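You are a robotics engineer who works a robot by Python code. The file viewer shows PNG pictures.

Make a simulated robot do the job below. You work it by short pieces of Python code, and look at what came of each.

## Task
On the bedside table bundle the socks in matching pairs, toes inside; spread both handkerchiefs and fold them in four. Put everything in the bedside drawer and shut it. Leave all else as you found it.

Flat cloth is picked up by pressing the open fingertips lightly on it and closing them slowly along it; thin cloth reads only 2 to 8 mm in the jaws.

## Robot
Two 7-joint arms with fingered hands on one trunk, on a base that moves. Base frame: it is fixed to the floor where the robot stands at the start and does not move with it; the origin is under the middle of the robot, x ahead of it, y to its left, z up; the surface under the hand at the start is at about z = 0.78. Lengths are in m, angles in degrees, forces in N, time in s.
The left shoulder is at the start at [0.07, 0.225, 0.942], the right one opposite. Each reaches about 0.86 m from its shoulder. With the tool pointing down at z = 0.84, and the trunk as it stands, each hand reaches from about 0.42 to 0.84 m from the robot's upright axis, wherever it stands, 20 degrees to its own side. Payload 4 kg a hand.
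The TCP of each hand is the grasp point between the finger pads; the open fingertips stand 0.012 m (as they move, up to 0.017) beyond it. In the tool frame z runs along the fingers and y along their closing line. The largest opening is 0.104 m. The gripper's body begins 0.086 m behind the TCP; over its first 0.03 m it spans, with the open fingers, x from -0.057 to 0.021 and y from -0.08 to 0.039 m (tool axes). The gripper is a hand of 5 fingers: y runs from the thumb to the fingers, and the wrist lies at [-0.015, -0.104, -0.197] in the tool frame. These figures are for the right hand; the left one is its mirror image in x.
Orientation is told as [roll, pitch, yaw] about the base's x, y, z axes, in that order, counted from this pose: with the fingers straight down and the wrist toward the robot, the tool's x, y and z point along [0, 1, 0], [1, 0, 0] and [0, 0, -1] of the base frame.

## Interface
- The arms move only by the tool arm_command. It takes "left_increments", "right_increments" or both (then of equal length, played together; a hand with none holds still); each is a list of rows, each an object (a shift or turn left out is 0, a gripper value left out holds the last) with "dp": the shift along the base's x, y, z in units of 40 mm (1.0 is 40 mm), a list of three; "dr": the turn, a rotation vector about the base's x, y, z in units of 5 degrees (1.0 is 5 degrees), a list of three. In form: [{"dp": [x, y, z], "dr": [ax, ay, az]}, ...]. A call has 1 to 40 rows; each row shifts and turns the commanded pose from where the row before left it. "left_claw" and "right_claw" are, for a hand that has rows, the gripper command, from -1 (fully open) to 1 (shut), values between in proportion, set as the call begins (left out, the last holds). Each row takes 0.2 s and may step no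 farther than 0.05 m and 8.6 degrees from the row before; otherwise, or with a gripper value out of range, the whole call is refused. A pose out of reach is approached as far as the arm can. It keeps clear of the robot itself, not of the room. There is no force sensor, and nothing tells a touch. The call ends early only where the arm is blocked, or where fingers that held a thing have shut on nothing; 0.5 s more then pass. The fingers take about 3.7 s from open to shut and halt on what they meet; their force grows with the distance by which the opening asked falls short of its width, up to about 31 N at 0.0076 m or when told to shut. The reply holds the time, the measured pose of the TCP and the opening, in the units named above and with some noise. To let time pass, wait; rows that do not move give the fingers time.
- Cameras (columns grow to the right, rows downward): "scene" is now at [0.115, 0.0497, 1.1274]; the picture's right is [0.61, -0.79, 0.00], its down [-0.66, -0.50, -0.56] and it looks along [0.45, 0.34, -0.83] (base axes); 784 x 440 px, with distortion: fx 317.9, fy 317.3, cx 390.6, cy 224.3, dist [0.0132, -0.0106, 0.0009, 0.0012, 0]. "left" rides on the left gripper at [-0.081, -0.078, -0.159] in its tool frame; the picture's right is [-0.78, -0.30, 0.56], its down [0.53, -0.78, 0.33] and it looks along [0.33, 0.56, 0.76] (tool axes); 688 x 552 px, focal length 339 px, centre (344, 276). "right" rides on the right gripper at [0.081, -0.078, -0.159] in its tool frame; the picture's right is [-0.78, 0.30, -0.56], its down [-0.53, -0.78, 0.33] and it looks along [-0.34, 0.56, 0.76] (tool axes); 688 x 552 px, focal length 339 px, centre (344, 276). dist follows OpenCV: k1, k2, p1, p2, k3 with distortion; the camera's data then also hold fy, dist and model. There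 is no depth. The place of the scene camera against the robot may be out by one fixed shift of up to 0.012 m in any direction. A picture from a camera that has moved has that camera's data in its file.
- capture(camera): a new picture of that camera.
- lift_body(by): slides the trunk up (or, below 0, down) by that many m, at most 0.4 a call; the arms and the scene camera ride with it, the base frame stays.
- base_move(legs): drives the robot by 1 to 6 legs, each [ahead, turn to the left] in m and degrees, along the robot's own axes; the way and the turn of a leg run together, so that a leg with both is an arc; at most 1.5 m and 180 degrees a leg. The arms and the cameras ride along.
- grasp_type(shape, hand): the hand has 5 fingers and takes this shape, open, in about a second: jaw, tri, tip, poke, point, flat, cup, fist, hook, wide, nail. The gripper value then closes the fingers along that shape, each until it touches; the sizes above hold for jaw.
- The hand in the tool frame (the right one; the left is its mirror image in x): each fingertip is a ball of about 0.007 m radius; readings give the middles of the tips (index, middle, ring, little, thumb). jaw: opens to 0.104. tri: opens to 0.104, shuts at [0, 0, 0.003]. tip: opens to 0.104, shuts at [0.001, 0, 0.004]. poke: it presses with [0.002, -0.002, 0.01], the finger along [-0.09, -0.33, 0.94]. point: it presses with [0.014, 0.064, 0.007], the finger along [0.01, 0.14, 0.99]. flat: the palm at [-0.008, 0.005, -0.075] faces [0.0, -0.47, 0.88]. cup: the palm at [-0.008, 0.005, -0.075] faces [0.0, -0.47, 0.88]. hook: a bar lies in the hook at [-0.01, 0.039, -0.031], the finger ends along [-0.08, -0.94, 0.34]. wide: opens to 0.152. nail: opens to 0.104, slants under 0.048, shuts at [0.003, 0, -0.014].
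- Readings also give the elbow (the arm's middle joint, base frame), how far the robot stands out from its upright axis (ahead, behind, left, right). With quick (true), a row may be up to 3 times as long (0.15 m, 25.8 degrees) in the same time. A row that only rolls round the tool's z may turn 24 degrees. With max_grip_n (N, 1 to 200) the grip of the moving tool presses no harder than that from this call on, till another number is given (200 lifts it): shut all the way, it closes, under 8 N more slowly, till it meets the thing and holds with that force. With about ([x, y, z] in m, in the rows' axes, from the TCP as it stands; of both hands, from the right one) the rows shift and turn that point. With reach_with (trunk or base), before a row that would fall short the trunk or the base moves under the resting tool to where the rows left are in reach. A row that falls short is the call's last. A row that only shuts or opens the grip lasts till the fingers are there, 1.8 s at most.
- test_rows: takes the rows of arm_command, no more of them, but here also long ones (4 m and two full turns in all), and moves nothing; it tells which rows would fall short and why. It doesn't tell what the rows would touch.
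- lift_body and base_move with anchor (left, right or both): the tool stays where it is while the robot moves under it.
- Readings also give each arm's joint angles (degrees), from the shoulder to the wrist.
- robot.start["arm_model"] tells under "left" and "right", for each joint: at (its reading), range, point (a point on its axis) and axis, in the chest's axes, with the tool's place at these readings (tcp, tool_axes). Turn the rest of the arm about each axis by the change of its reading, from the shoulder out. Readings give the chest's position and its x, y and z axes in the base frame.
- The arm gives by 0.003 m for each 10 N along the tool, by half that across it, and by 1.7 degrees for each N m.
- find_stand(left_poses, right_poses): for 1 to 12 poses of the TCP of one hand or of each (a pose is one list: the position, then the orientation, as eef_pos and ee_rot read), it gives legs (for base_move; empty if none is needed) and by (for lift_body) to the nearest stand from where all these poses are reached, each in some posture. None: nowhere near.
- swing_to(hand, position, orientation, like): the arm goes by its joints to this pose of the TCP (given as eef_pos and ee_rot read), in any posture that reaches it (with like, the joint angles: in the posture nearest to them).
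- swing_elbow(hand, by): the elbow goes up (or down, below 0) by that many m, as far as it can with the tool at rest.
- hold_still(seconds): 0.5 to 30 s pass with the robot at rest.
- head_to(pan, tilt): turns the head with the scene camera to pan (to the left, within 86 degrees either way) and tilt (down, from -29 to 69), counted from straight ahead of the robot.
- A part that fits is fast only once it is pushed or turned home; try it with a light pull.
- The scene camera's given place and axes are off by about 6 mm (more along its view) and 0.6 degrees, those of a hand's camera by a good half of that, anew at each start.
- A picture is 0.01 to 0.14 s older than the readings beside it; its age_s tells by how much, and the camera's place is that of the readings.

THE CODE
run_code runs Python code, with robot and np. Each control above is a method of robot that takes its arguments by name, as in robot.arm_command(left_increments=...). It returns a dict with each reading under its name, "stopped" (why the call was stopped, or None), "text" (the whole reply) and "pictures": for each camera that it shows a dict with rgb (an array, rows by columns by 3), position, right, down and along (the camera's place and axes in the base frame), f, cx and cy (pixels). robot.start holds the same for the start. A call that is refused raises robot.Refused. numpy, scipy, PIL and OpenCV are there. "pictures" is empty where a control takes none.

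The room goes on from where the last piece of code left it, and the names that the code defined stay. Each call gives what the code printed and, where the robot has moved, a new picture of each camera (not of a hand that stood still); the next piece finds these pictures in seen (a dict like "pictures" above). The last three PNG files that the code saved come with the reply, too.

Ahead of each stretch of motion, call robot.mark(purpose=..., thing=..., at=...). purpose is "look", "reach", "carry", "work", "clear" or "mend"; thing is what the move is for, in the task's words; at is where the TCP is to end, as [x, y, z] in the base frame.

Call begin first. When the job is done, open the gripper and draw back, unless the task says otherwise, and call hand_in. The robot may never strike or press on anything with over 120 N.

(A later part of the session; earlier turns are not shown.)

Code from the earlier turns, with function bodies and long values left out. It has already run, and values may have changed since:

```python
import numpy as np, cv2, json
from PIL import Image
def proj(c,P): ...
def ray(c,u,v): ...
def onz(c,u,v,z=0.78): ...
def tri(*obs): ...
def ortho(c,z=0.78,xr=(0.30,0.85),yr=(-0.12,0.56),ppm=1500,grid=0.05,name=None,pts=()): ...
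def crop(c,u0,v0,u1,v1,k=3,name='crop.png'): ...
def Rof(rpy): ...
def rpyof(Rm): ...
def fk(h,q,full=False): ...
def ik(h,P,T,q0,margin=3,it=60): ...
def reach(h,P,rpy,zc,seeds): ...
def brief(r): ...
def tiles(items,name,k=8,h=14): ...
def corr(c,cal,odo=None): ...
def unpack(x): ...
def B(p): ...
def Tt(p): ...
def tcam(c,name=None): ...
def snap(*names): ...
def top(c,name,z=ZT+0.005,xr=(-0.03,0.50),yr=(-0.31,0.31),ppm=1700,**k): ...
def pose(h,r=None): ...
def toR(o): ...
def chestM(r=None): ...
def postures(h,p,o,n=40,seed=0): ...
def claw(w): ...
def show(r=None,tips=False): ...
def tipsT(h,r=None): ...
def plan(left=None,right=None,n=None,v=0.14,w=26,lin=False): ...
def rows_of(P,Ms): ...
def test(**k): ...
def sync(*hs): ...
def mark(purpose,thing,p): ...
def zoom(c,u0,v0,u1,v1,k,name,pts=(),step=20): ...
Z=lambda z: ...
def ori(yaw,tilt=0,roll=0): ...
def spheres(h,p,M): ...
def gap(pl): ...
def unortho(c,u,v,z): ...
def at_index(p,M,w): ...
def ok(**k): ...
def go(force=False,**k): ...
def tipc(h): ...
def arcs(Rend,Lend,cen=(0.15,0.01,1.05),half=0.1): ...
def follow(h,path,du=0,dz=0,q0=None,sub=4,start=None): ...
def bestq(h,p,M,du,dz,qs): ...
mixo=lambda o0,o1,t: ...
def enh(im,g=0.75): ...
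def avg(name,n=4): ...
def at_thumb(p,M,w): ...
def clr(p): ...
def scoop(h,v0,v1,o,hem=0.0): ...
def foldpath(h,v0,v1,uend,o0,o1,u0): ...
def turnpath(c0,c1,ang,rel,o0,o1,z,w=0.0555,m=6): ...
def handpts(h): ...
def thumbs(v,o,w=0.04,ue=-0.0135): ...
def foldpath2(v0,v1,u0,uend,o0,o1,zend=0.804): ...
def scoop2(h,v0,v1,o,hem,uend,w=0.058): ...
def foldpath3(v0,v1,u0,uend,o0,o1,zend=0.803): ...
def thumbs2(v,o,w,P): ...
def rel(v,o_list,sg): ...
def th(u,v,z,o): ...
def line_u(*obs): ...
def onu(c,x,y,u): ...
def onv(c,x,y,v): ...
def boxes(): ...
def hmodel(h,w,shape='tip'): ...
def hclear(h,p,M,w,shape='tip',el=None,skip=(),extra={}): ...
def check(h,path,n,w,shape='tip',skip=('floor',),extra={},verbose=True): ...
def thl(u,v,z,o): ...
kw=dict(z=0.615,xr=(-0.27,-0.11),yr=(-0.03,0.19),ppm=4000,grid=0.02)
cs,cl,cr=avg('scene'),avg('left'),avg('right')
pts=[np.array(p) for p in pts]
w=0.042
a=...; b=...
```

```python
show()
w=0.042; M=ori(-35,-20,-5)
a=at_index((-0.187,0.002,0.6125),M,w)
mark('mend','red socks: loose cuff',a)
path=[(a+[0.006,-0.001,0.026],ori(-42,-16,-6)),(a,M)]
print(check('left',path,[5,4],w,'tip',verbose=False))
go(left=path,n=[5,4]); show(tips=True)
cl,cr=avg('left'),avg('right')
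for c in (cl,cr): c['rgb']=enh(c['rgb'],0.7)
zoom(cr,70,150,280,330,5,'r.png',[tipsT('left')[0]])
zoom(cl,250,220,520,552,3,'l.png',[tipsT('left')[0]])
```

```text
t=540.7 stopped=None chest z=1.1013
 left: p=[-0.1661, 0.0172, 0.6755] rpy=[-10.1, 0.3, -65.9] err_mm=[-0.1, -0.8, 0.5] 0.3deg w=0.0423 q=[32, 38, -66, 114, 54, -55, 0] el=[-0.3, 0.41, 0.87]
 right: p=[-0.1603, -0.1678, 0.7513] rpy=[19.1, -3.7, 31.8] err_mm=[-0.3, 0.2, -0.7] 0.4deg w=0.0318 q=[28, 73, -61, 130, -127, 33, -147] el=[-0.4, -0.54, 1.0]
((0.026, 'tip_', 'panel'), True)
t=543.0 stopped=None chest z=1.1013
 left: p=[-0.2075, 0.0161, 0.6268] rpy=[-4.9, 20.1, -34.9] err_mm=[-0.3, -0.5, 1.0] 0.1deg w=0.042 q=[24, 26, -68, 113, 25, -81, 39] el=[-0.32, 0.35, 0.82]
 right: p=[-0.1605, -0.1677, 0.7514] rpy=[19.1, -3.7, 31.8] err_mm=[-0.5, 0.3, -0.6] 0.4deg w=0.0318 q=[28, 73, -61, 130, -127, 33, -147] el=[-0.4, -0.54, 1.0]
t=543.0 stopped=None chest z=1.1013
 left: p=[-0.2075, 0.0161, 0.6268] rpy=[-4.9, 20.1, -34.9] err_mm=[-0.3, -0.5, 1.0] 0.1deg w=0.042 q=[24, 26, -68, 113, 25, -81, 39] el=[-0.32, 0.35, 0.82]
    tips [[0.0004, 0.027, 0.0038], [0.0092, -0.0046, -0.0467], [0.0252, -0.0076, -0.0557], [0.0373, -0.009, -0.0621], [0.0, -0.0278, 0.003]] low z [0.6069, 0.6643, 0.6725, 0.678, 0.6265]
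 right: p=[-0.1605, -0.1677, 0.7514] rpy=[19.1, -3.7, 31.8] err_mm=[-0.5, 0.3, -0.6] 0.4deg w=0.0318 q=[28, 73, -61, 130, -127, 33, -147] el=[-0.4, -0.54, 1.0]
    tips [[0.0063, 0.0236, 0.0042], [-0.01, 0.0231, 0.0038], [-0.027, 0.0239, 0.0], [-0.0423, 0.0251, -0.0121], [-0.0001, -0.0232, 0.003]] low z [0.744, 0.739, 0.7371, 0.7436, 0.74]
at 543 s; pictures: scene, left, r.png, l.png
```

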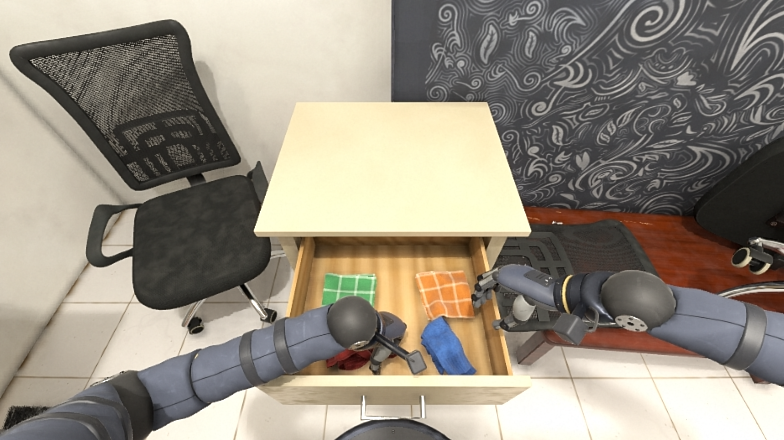

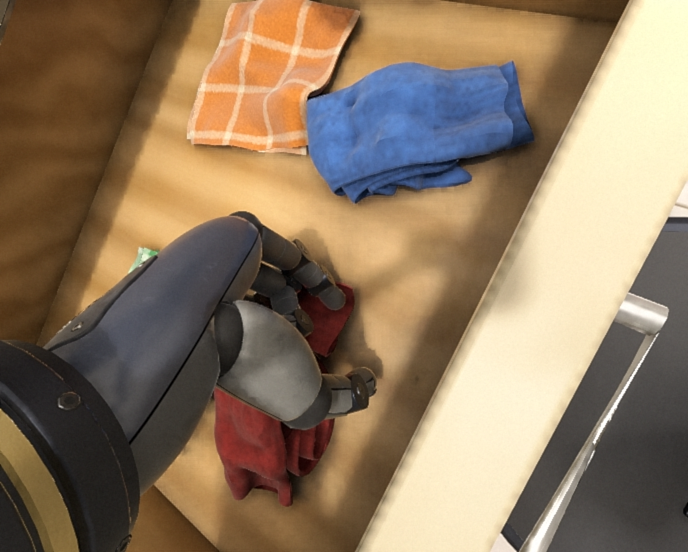

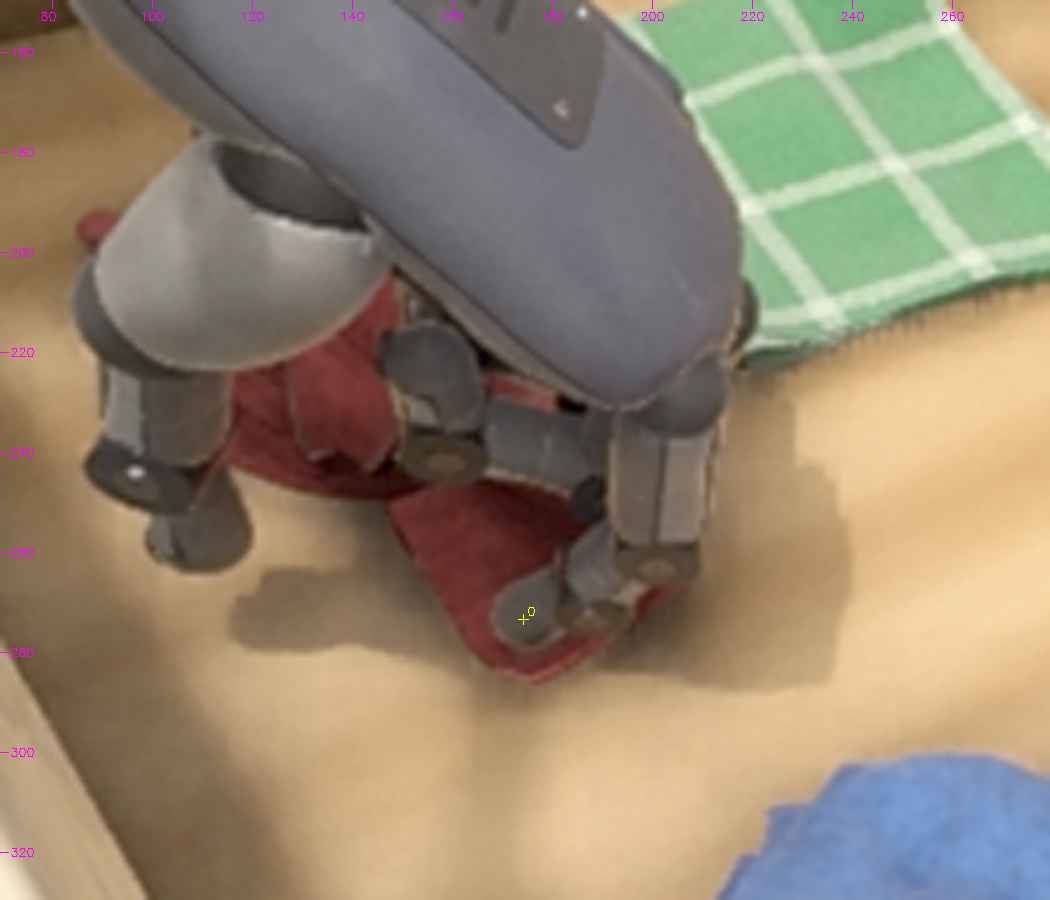

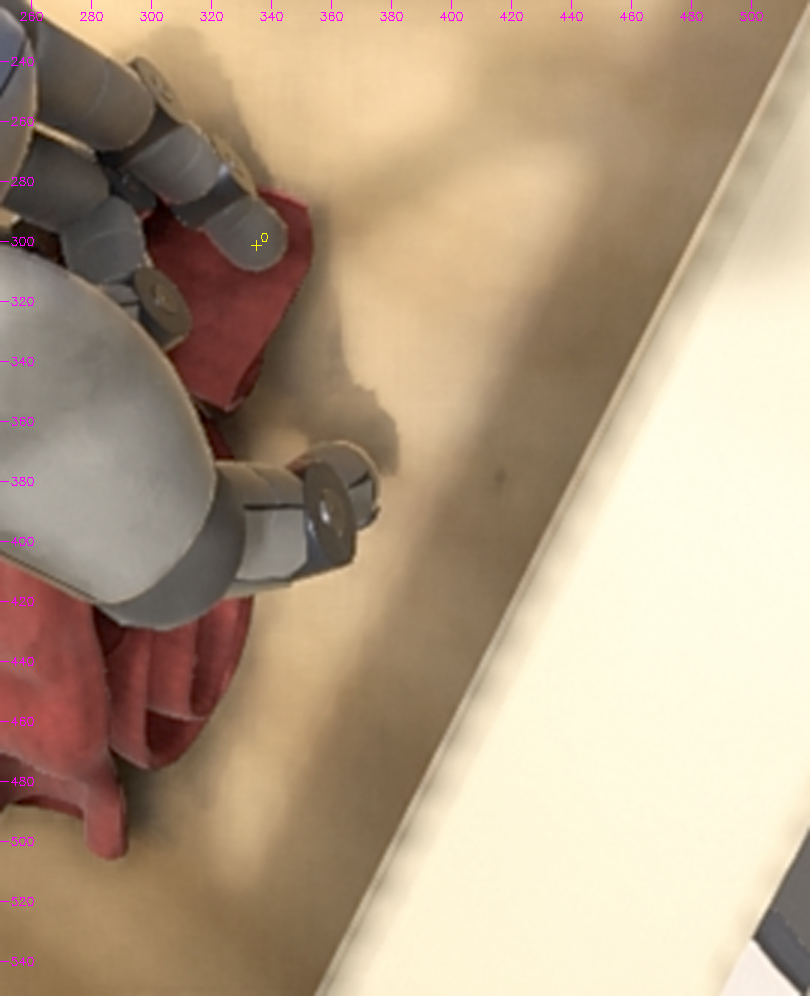

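```python
M2=ori(-35,-10,-5)
a1=at_index((-0.183,0.0005,0.6113),ori(-35,-19,-5),w)
b=at_index((-0.134,-0.020,0.6113),M2,w)
mark('mend','red socks: loose cuff',b)
go(left=[(a1,ori(-35,-19,-5)),(b,M2)],n=[2,8]); show(tips=True)
def look(Lb=(250,200,520,552),Rb=(70,150,300,330),pts=()):
    global cl,cr,cs
    cl,cr,cs=avg('left'),avg('right'),avg('scene')
    for c in (cl,cr,cs): c['rgb']=enh(c['rgb'],0.7)
    zoom(cr,*Rb,5,'r.png',pts); zoom(cl,*Lb,3,'l.png',pts)
look()
```

```text
t=545.3 stopped=None chest z=1.1009
 left: p=[-0.1561, -0.0051, 0.622] rpy=[-4.9, 10.2, -34.8] err_mm=[-0.3, -0.8, 1.9] 0.3deg w=0.0416 q=[25, 25, -68, 108, 21, -70, 38] el=[-0.32, 0.35, 0.83]
 right: p=[-0.1606, -0.1677, 0.7515] rpy=[19.1, -3.7, 31.8] err_mm=[-0.6, 0.3, -0.5] 0.4deg w=0.0318 q=[28, 73, -61, 130, -127, 33, -147] el=[-0.4, -0.54, 1.0]
t=545.3 stopped=None chest z=1.1009
 left: p=[-0.1561, -0.0051, 0.622] rpy=[-4.9, 10.2, -34.8] err_mm=[-0.3, -0.8, 1.9] 0.3deg w=0.0416 q=[25, 25, -68, 108, 21, -70, 38] el=[-0.32, 0.35, 0.83]
    tips [[0.0004, 0.027, 0.0038], [0.0092, -0.0046, -0.0467], [0.0252, -0.0076, -0.0557], [0.0373, -0.009, -0.0621], [0.0, -0.0278, 0.003]] low z [0.6065, 0.6608, 0.6688, 0.6744, 0.617]
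 right: p=[-0.1606, -0.1677, 0.7515] rpy=[19.1, -3.7, 31.8] err_mm=[-0.6, 0.3, -0.5] 0.4deg w=0.0318 q=[28, 73, -61, 130, -127, 33, -147] el=[-0.4, -0.54, 1.0]
    tips [[0.0063, 0.0236, 0.0042], [-0.01, 0.0231, 0.0038], [-0.027, 0.0239, 0.0], [-0.0423, 0.0251, -0.0121], [-0.0001, -0.0232, 0.003]] low z [0.7441, 0.7391, 0.7372, 0.7437, 0.7401]
at 545 s; pictures: scene, left, r.png, l.png
```

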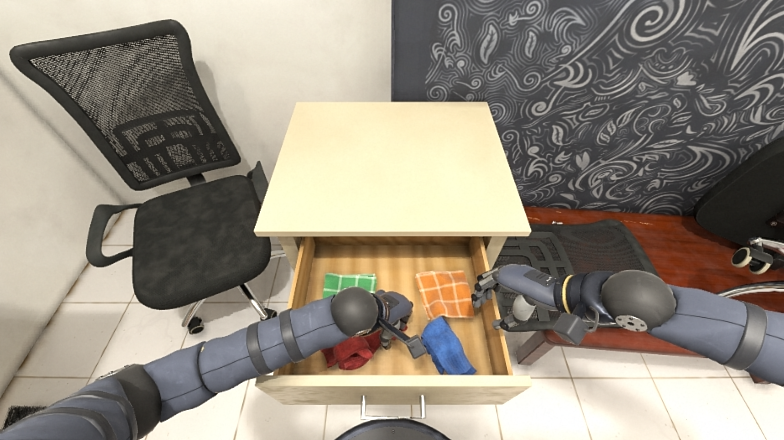

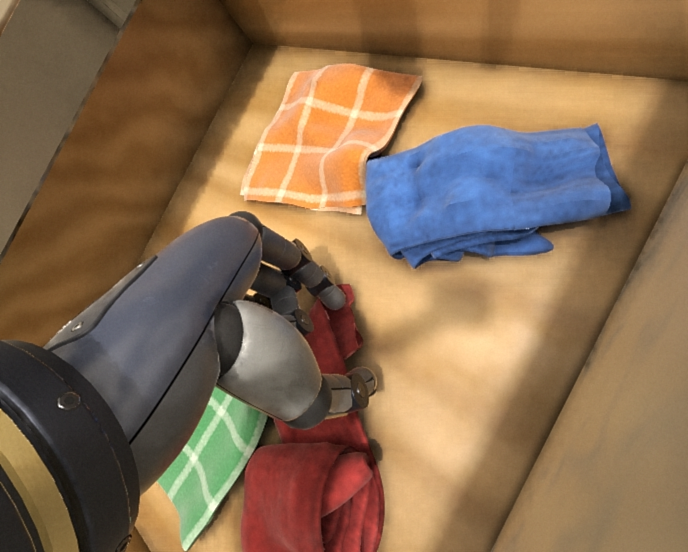

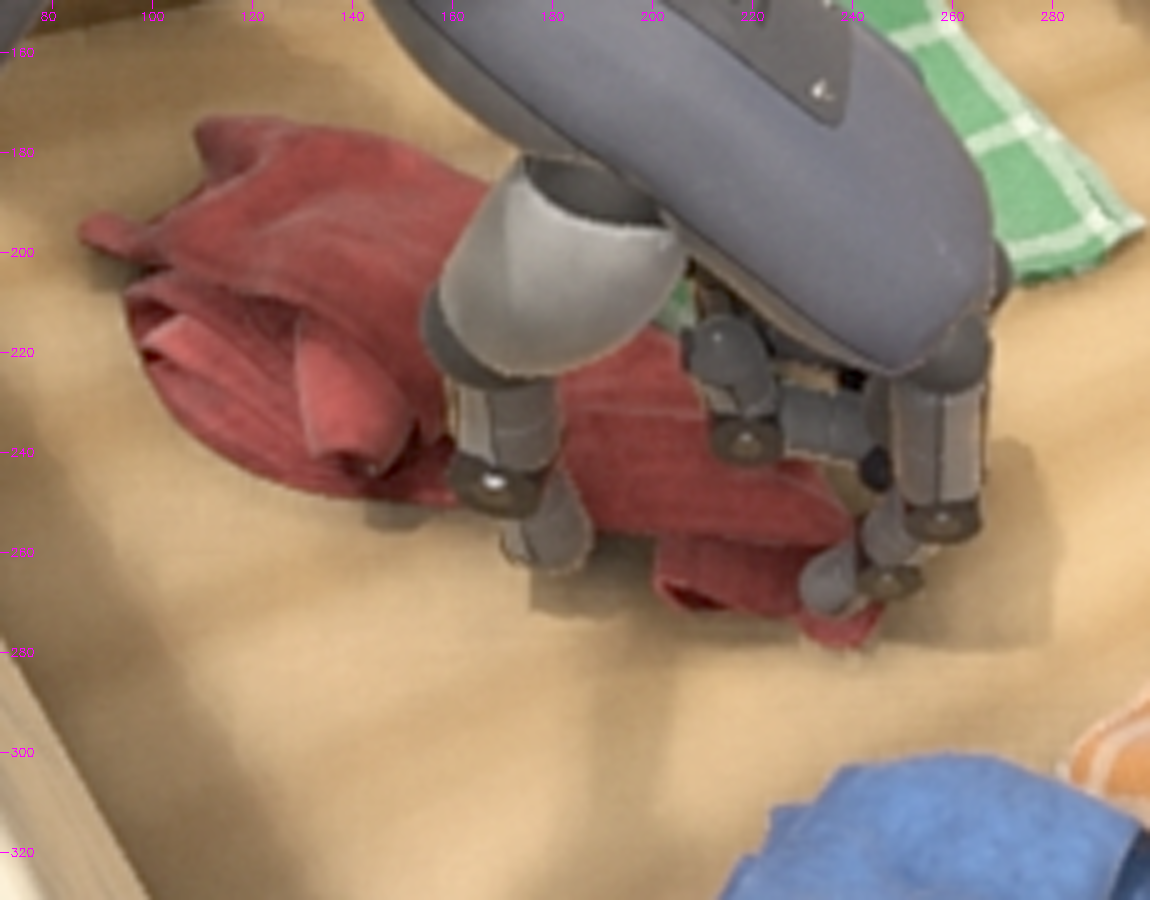

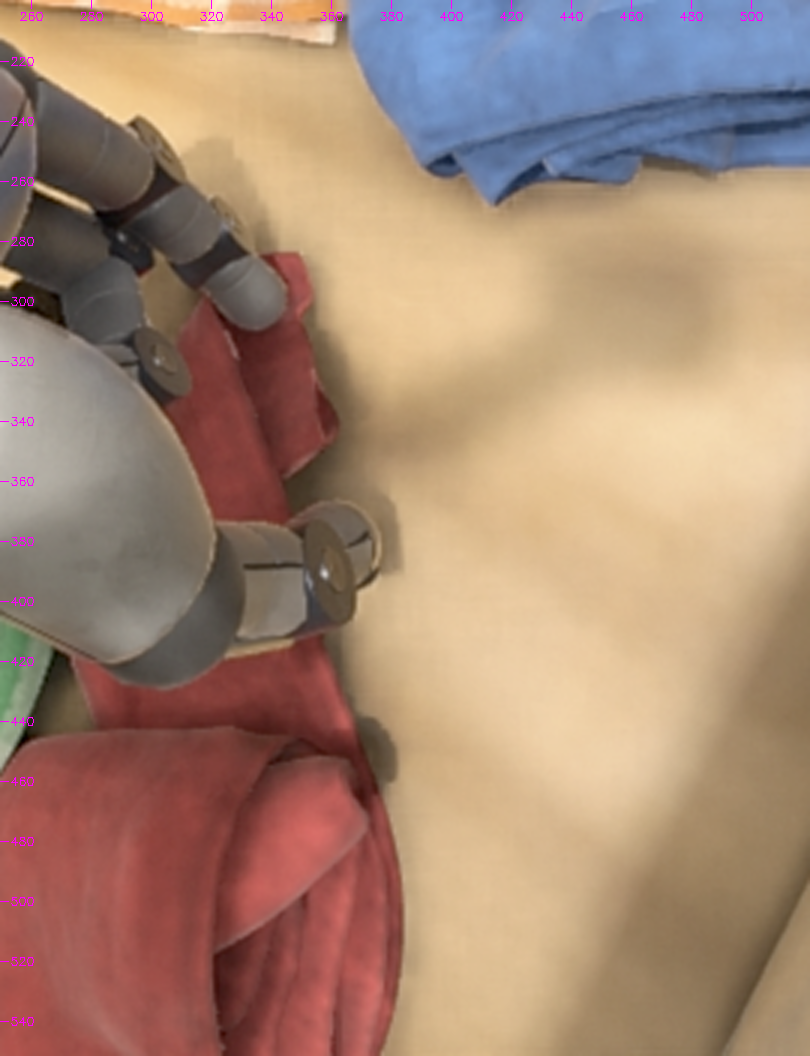

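```python
kw2=dict(z=0.612,xr=(-0.24,-0.08),yr=(-0.06,0.16),ppm=4000,grid=0.02)
Image.fromarray(np.vstack([top(cl,None,**kw2),top(cr,None,**kw2)])).save('t.png')
for nm,l,r in [('cuff corner',(362,343),(202,267)),('cuff/leg cross',(345,358),(201,257)),('apex',(322,298),(240,255)),('R',(350,285),(242,279))]:
    print(nm,tri((cl,*l),(cr,*r)))
```

```text
cuff corner (array([-0.16479809, -0.00676324,  0.6189378 ]), [0.0008, 0.0008])
cuff/leg cross (array([-0.15872648,  0.00630897,  0.61615117]), [0.0007, 0.0007])
apex (array([-0.13041452, -0.01777073,  0.62702435]), [0.0026, 0.0026])
R (array([-0.13543074, -0.0328696 ,  0.60843216]), [0.0008, 0.0008])
at 545 s; pictures: t.png
```

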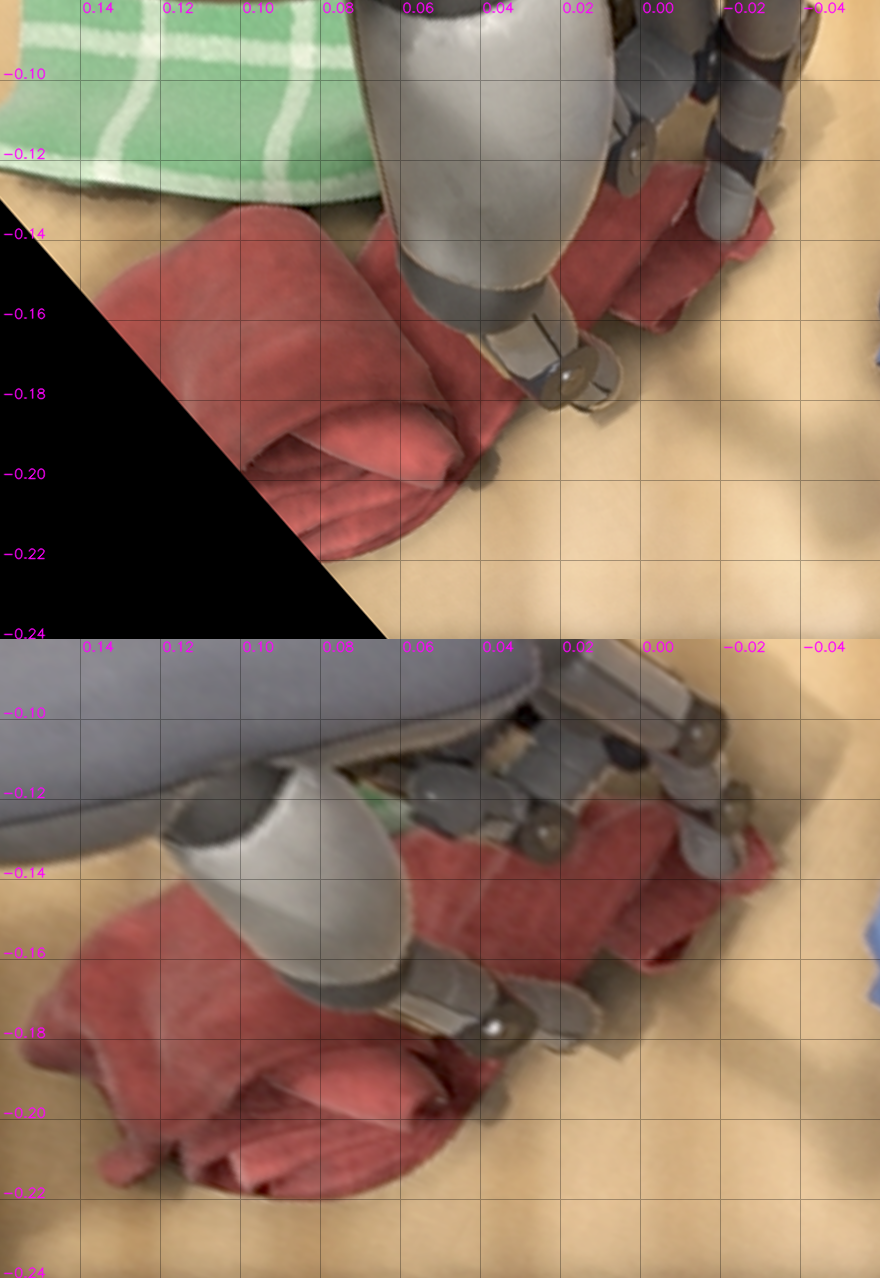

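```python
c1=at_index((-0.113,-0.023,0.6113),M2,w)
Mh2=ori(-50,-2,-8)
h1=c1+np.array([-0.002,-0.002,0.014]); h2=np.array([-0.132,0.002,0.652])
path=[(c1,M2),(h1,M2),(h2,Mh2)]
print(check('left',path,[4,2,4],w,'tip',verbose=False))
mark('mend','red socks: loose cuff',h2)
go(left=path,n=[4,2,4]); show()
look()
Image.fromarray(np.vstack([top(cl,None,**kw2),top(cr,None,**kw2)])).save('t.png')
```

```text
((0.025, 'fore', 'panel'), True)
t=547.7 stopped=None chest z=1.1009
 left: p=[-0.1317, 0.0019, 0.6533] rpy=[-7.9, 1.8, -49.6] err_mm=[0.3, -0.1, 1.3] 0.4deg w=0.0413 q=[30, 32, -66, 110, 36, -56, 20] el=[-0.3, 0.38, 0.85]
 right: p=[-0.1605, -0.1677, 0.7514] rpy=[19.1, -3.7, 31.8] err_mm=[-0.5, 0.3, -0.6] 0.4deg w=0.0318 q=[28, 73, -61, 130, -127, 33, -147] el=[-0.4, -0.54, 1.0]
t=547.7 stopped=None chest z=1.1009
 left: p=[-0.1317, 0.0019, 0.6533] rpy=[-7.9, 1.8, -49.6] err_mm=[0.3, -0.1, 1.3] 0.4deg w=0.0413 q=[30, 32, -66, 110, 36, -56, 20] el=[-0.3, 0.38, 0.85]
 right: p=[-0.1605, -0.1677, 0.7514] rpy=[19.1, -3.7, 31.8] err_mm=[-0.5, 0.3, -0.6] 0.4deg w=0.0318 q=[28, 73, -61, 130, -127, 33, -147] el=[-0.4, -0.54, 1.0]
at 548 s; pictures: scene, left, r.png, l.png, t.png
```

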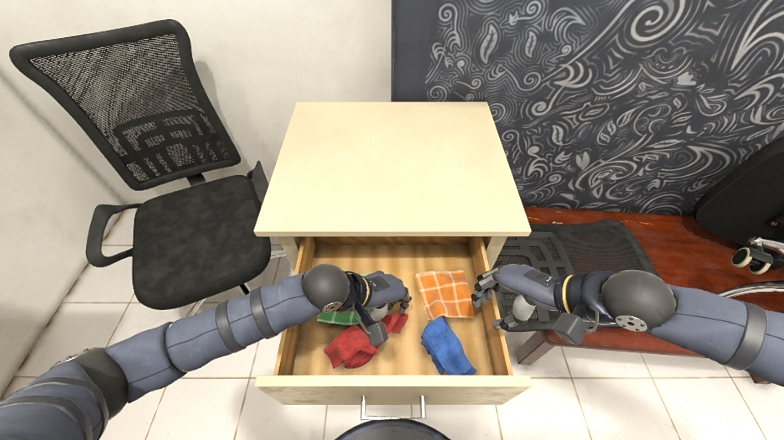

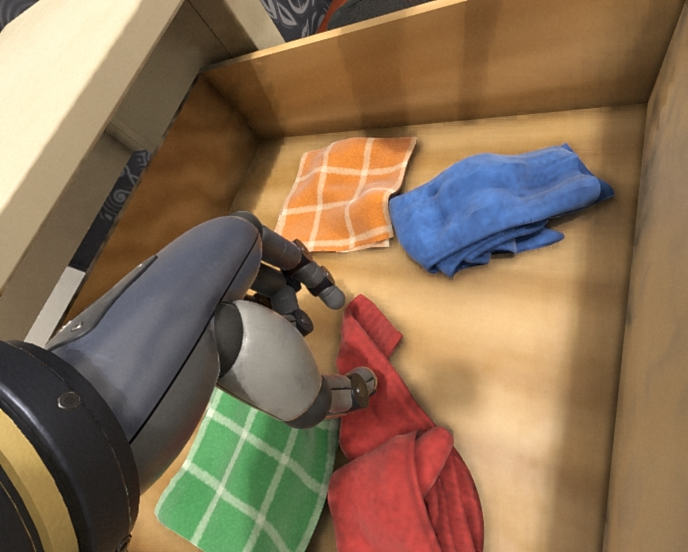

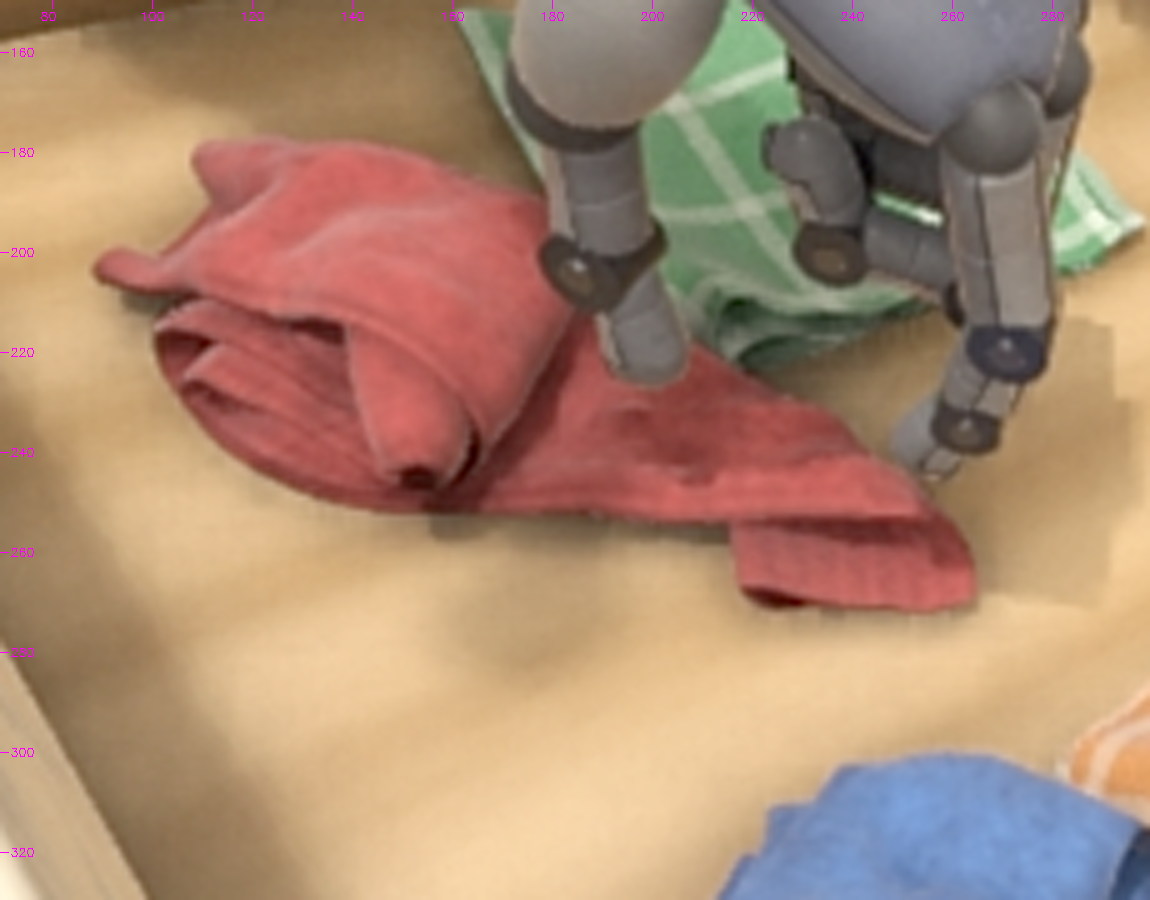

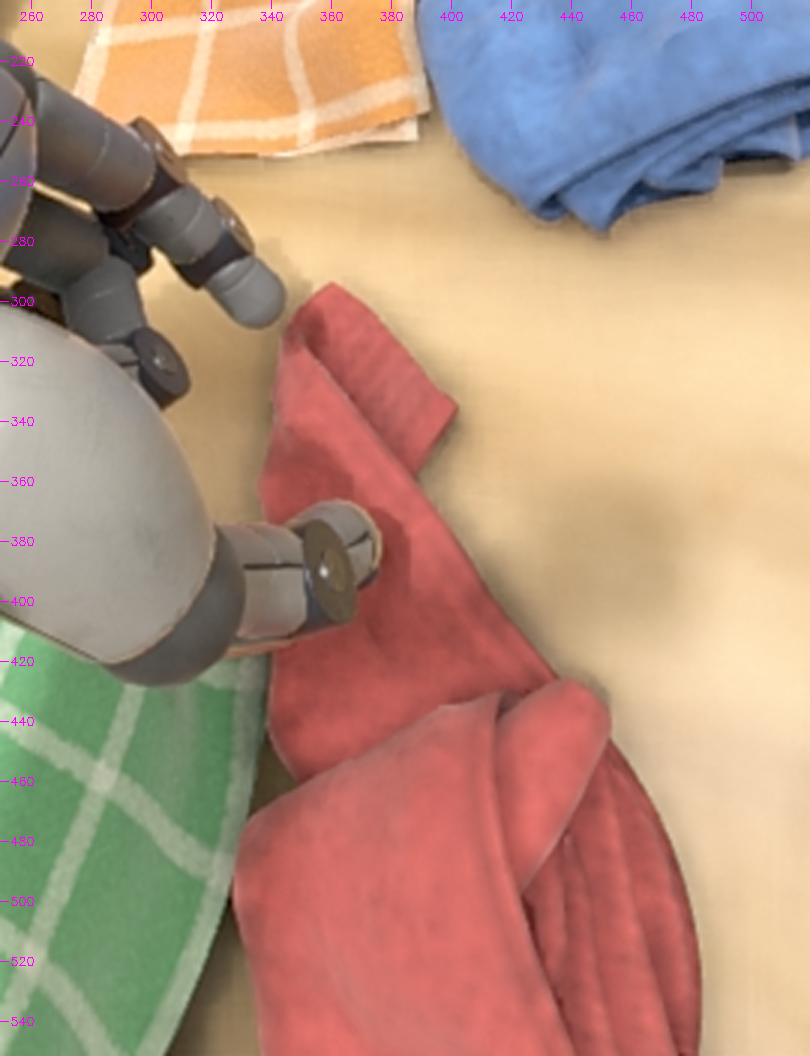

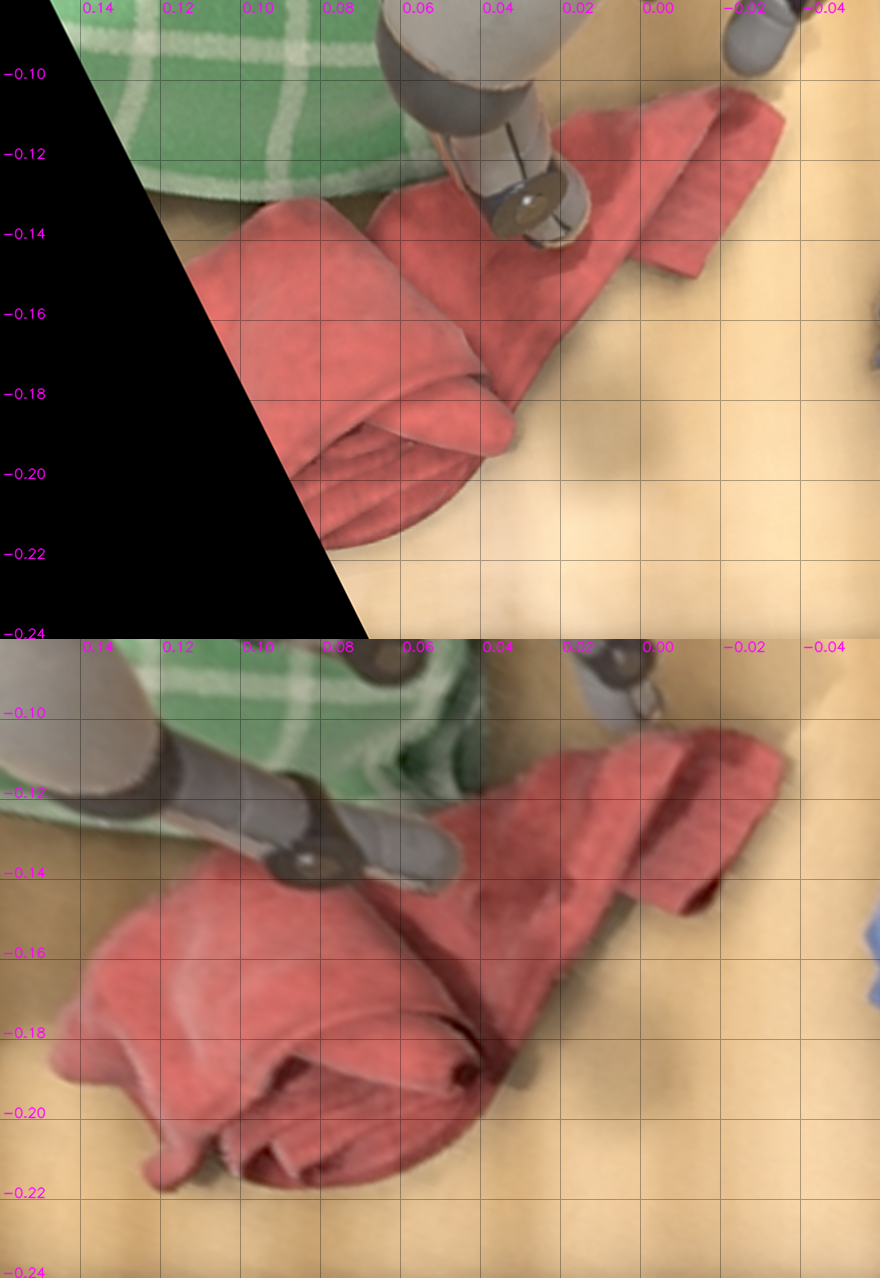

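```python
Mp=ori(-44,0,-8)
th=np.array([-0.1215,0.003,0.6135])
p0=at_thumb(th,Mp,0.028); p1=at_thumb(th+[0.002,-0.002,0],Mp,0.003)
p0[2]=p1[2]=0.6158
print(p0,p1,check('left',[(p0,Mp),(p1,Mp)],[5,6],0.028,'tip',verbose=False))
mark('mend','red socks: pinch loose cuff',p0)
go(left=[(p0+[0,0,0.008],Mp),(p0,Mp)],n=[4,2],lw=0.028,grip=200); show(tips=True)
go(left=[(p1,Mp),(p1,Mp)],n=[5,2],lw=0.0,grip=9,tips=True)
look()
```

```text
[-0.10538449 -0.01198215  0.6158    ] [-0.11237624 -0.00529892  0.6158    ] ((0.028, 'fore', 'panel'), True)
t=549.3 stopped=None chest z=1.1009
 left: p=[-0.1049, -0.0129, 0.6184] rpy=[-8.1, 0.1, -44.1] err_mm=[0.5, -0.9, 2.6] 0.2deg w=0.0259 q=[27, 27, -65, 100, 30, -51, 22] el=[-0.31, 0.36, 0.84]
 right: p=[-0.1605, -0.1678, 0.7514] rpy=[19.1, -3.7, 31.8] err_mm=[-0.5, 0.2, -0.6] 0.4deg w=0.0318 q=[28, 73, -61, 130, -127, 33, -147] el=[-0.4, -0.54, 1.0]
t=549.3 stopped=None chest z=1.1009
 left: p=[-0.1049, -0.0129, 0.6184] rpy=[-8.1, 0.1, -44.1] err_mm=[0.5, -0.9, 2.6] 0.2deg w=0.0259 q=[27, 27, -65, 100, 30, -51, 22] el=[-0.31, 0.36, 0.84]
    tips [[0.0002, 0.0194, 0.0039], [0.0075, -0.004, -0.0485], [0.0252, -0.0076, -0.0557], [0.0353, -0.0079, -0.0621], [-0.0003, -0.0216, 0.0021]] low z [0.6075, 0.6584, 0.663, 0.6679, 0.6094]
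 right: p=[-0.1605, -0.1678, 0.7514] rpy=[19.1, -3.7, 31.8] err_mm=[-0.5, 0.2, -0.6] 0.4deg w=0.0318 q=[28, 73, -61, 130, -127, 33, -147] el=[-0.4, -0.54, 1.0]
    tips [[0.0063, 0.0236, 0.0042], [-0.01, 0.0231, 0.0038], [-0.027, 0.0239, 0.0], [-0.0423, 0.0251, -0.0121], [-0.0001, -0.0232, 0.003]] low z [0.744, 0.739, 0.7371, 0.7436, 0.74]
t=551.2 stopped=None chest z=1.1009
 left: p=[-0.1128, -0.0066, 0.6196] rpy=[-8.2, 0.1, -44.1] err_mm=[-0.4, -1.3, 3.8] 0.3deg w=0.0 q=[26, 29, -65, 102, 30, -51, 23] el=[-0.31, 0.36, 0.84]
    tips [[-0.0029, 0.0009, 0.0037], [0.0079, -0.0043, -0.0489], [0.0248, -0.007, -0.0553], [0.0361, -0.0082, -0.0631], [0.0009, -0.0083, 0.004]] low z [0.6093, 0.6599, 0.6638, 0.6699, 0.6085]
 right: p=[-0.1608, -0.1677, 0.7516] rpy=[19.1, -3.7, 31.8] err_mm=[-0.8, 0.3, -0.4] 0.4deg w=0.0318 q=[28, 73, -61, 130, -127, 33, -147] el=[-0.4, -0.54, 1.0]
    tips [[0.0063, 0.0236, 0.0042], [-0.01, 0.0231, 0.0038], [-0.027, 0.0239, 0.0], [-0.0423, 0.0251, -0.0121], [-0.0001, -0.0232, 0.003]] low z [0.7442, 0.7392, 0.7373, 0.7438, 0.7402]
at 551 s; pictures: scene, left, r.png, l.png
```

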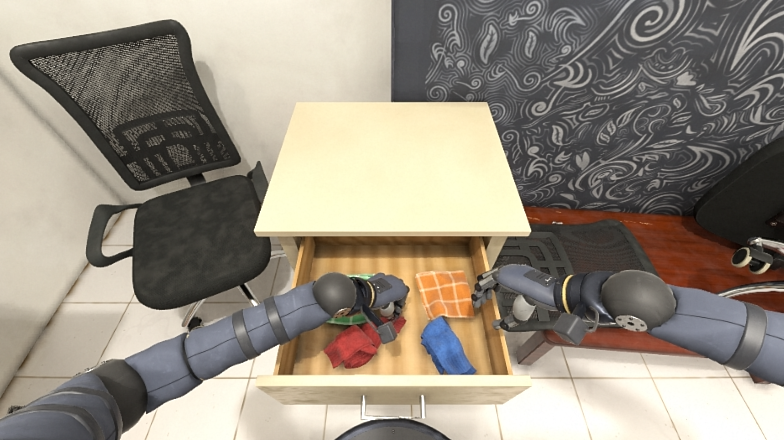

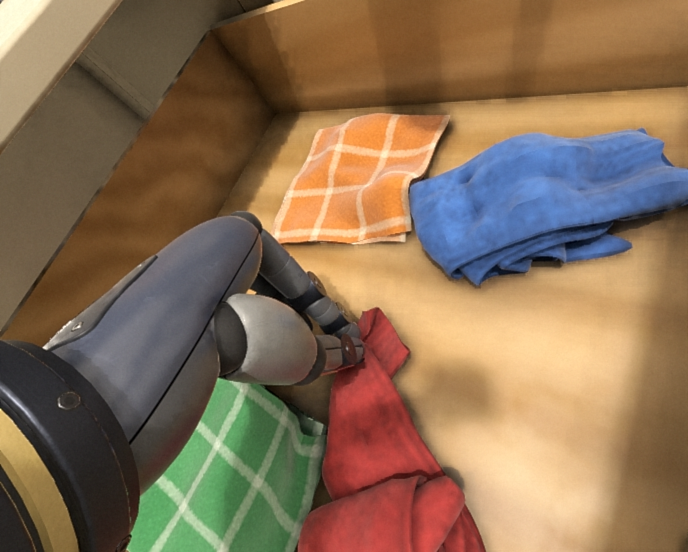

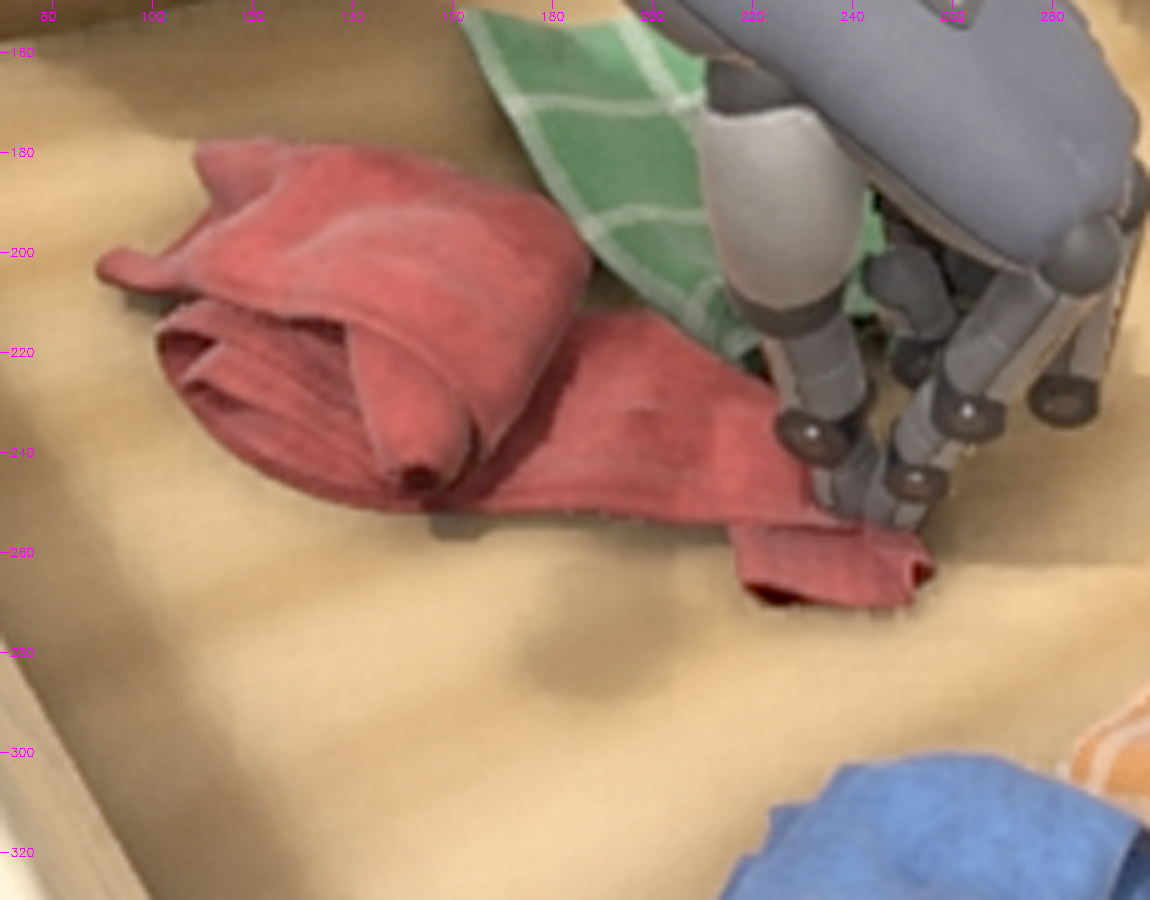

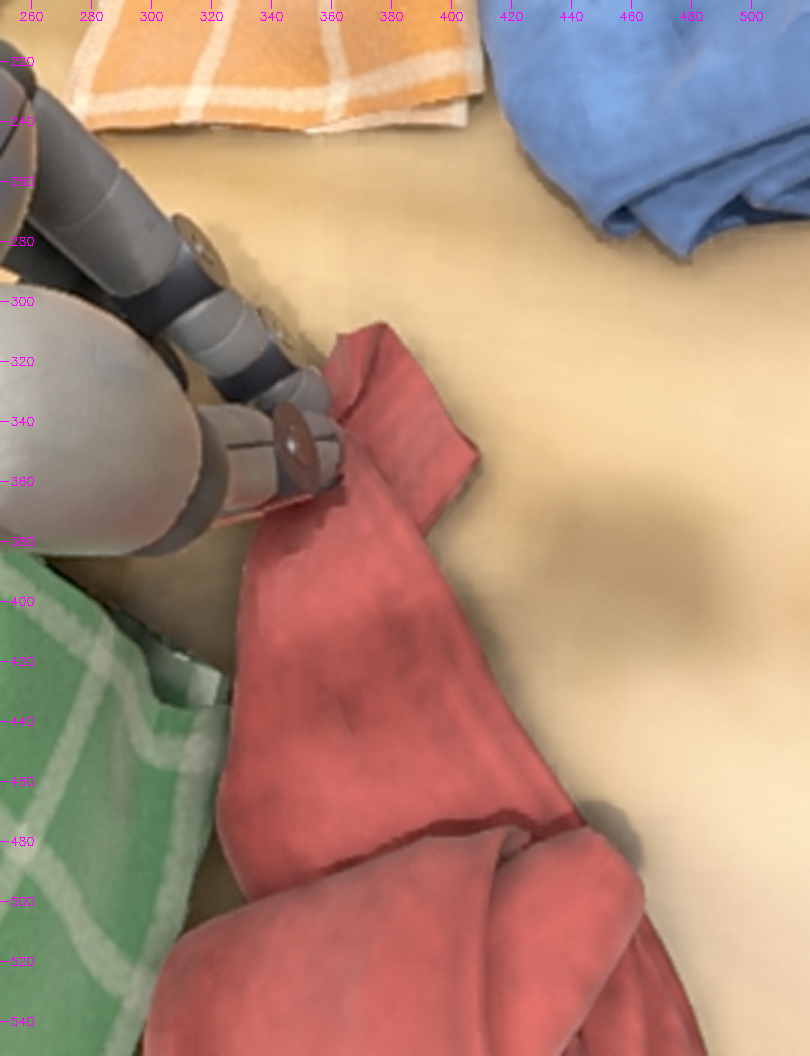

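```python
q=p1+np.array([-0.004,0.004,0.021])
mark('mend','red socks: lift loose cuff',q)
go(left=[(q,Mp)],n=[4],tips=True)
look()
```

```text
t=552.5 stopped=None chest z=1.1009
 left: p=[-0.1168, -0.0021, 0.6377] rpy=[-8.1, 0.1, -44.1] err_mm=[-0.4, -0.8, 0.9] 0.2deg w=0.0 q=[27, 30, -64, 106, 30, -54, 24] el=[-0.31, 0.37, 0.84]
    tips [[-0.0016, 0.0023, 0.0037], [0.0085, -0.003, -0.0565], [0.0244, -0.0061, -0.0631], [0.0378, -0.0058, -0.0691], [0.0009, -0.0083, 0.004]] low z [0.6273, 0.6854, 0.6897, 0.6938, 0.6266]
 right: p=[-0.1604, -0.1678, 0.7515] rpy=[19.1, -3.7, 31.8] err_mm=[-0.4, 0.2, -0.5] 0.4deg w=0.0318 q=[28, 73, -61, 130, -127, 33, -147] el=[-0.4, -0.54, 1.0]
    tips [[0.0063, 0.0236, 0.0042], [-0.01, 0.0231, 0.0038], [-0.027, 0.0239, 0.0], [-0.0423, 0.0251, -0.0121], [-0.0001, -0.0232, 0.003]] low z [0.7441, 0.7391, 0.7372, 0.7437, 0.7401]
at 553 s; pictures: scene, left, r.png, l.png
```

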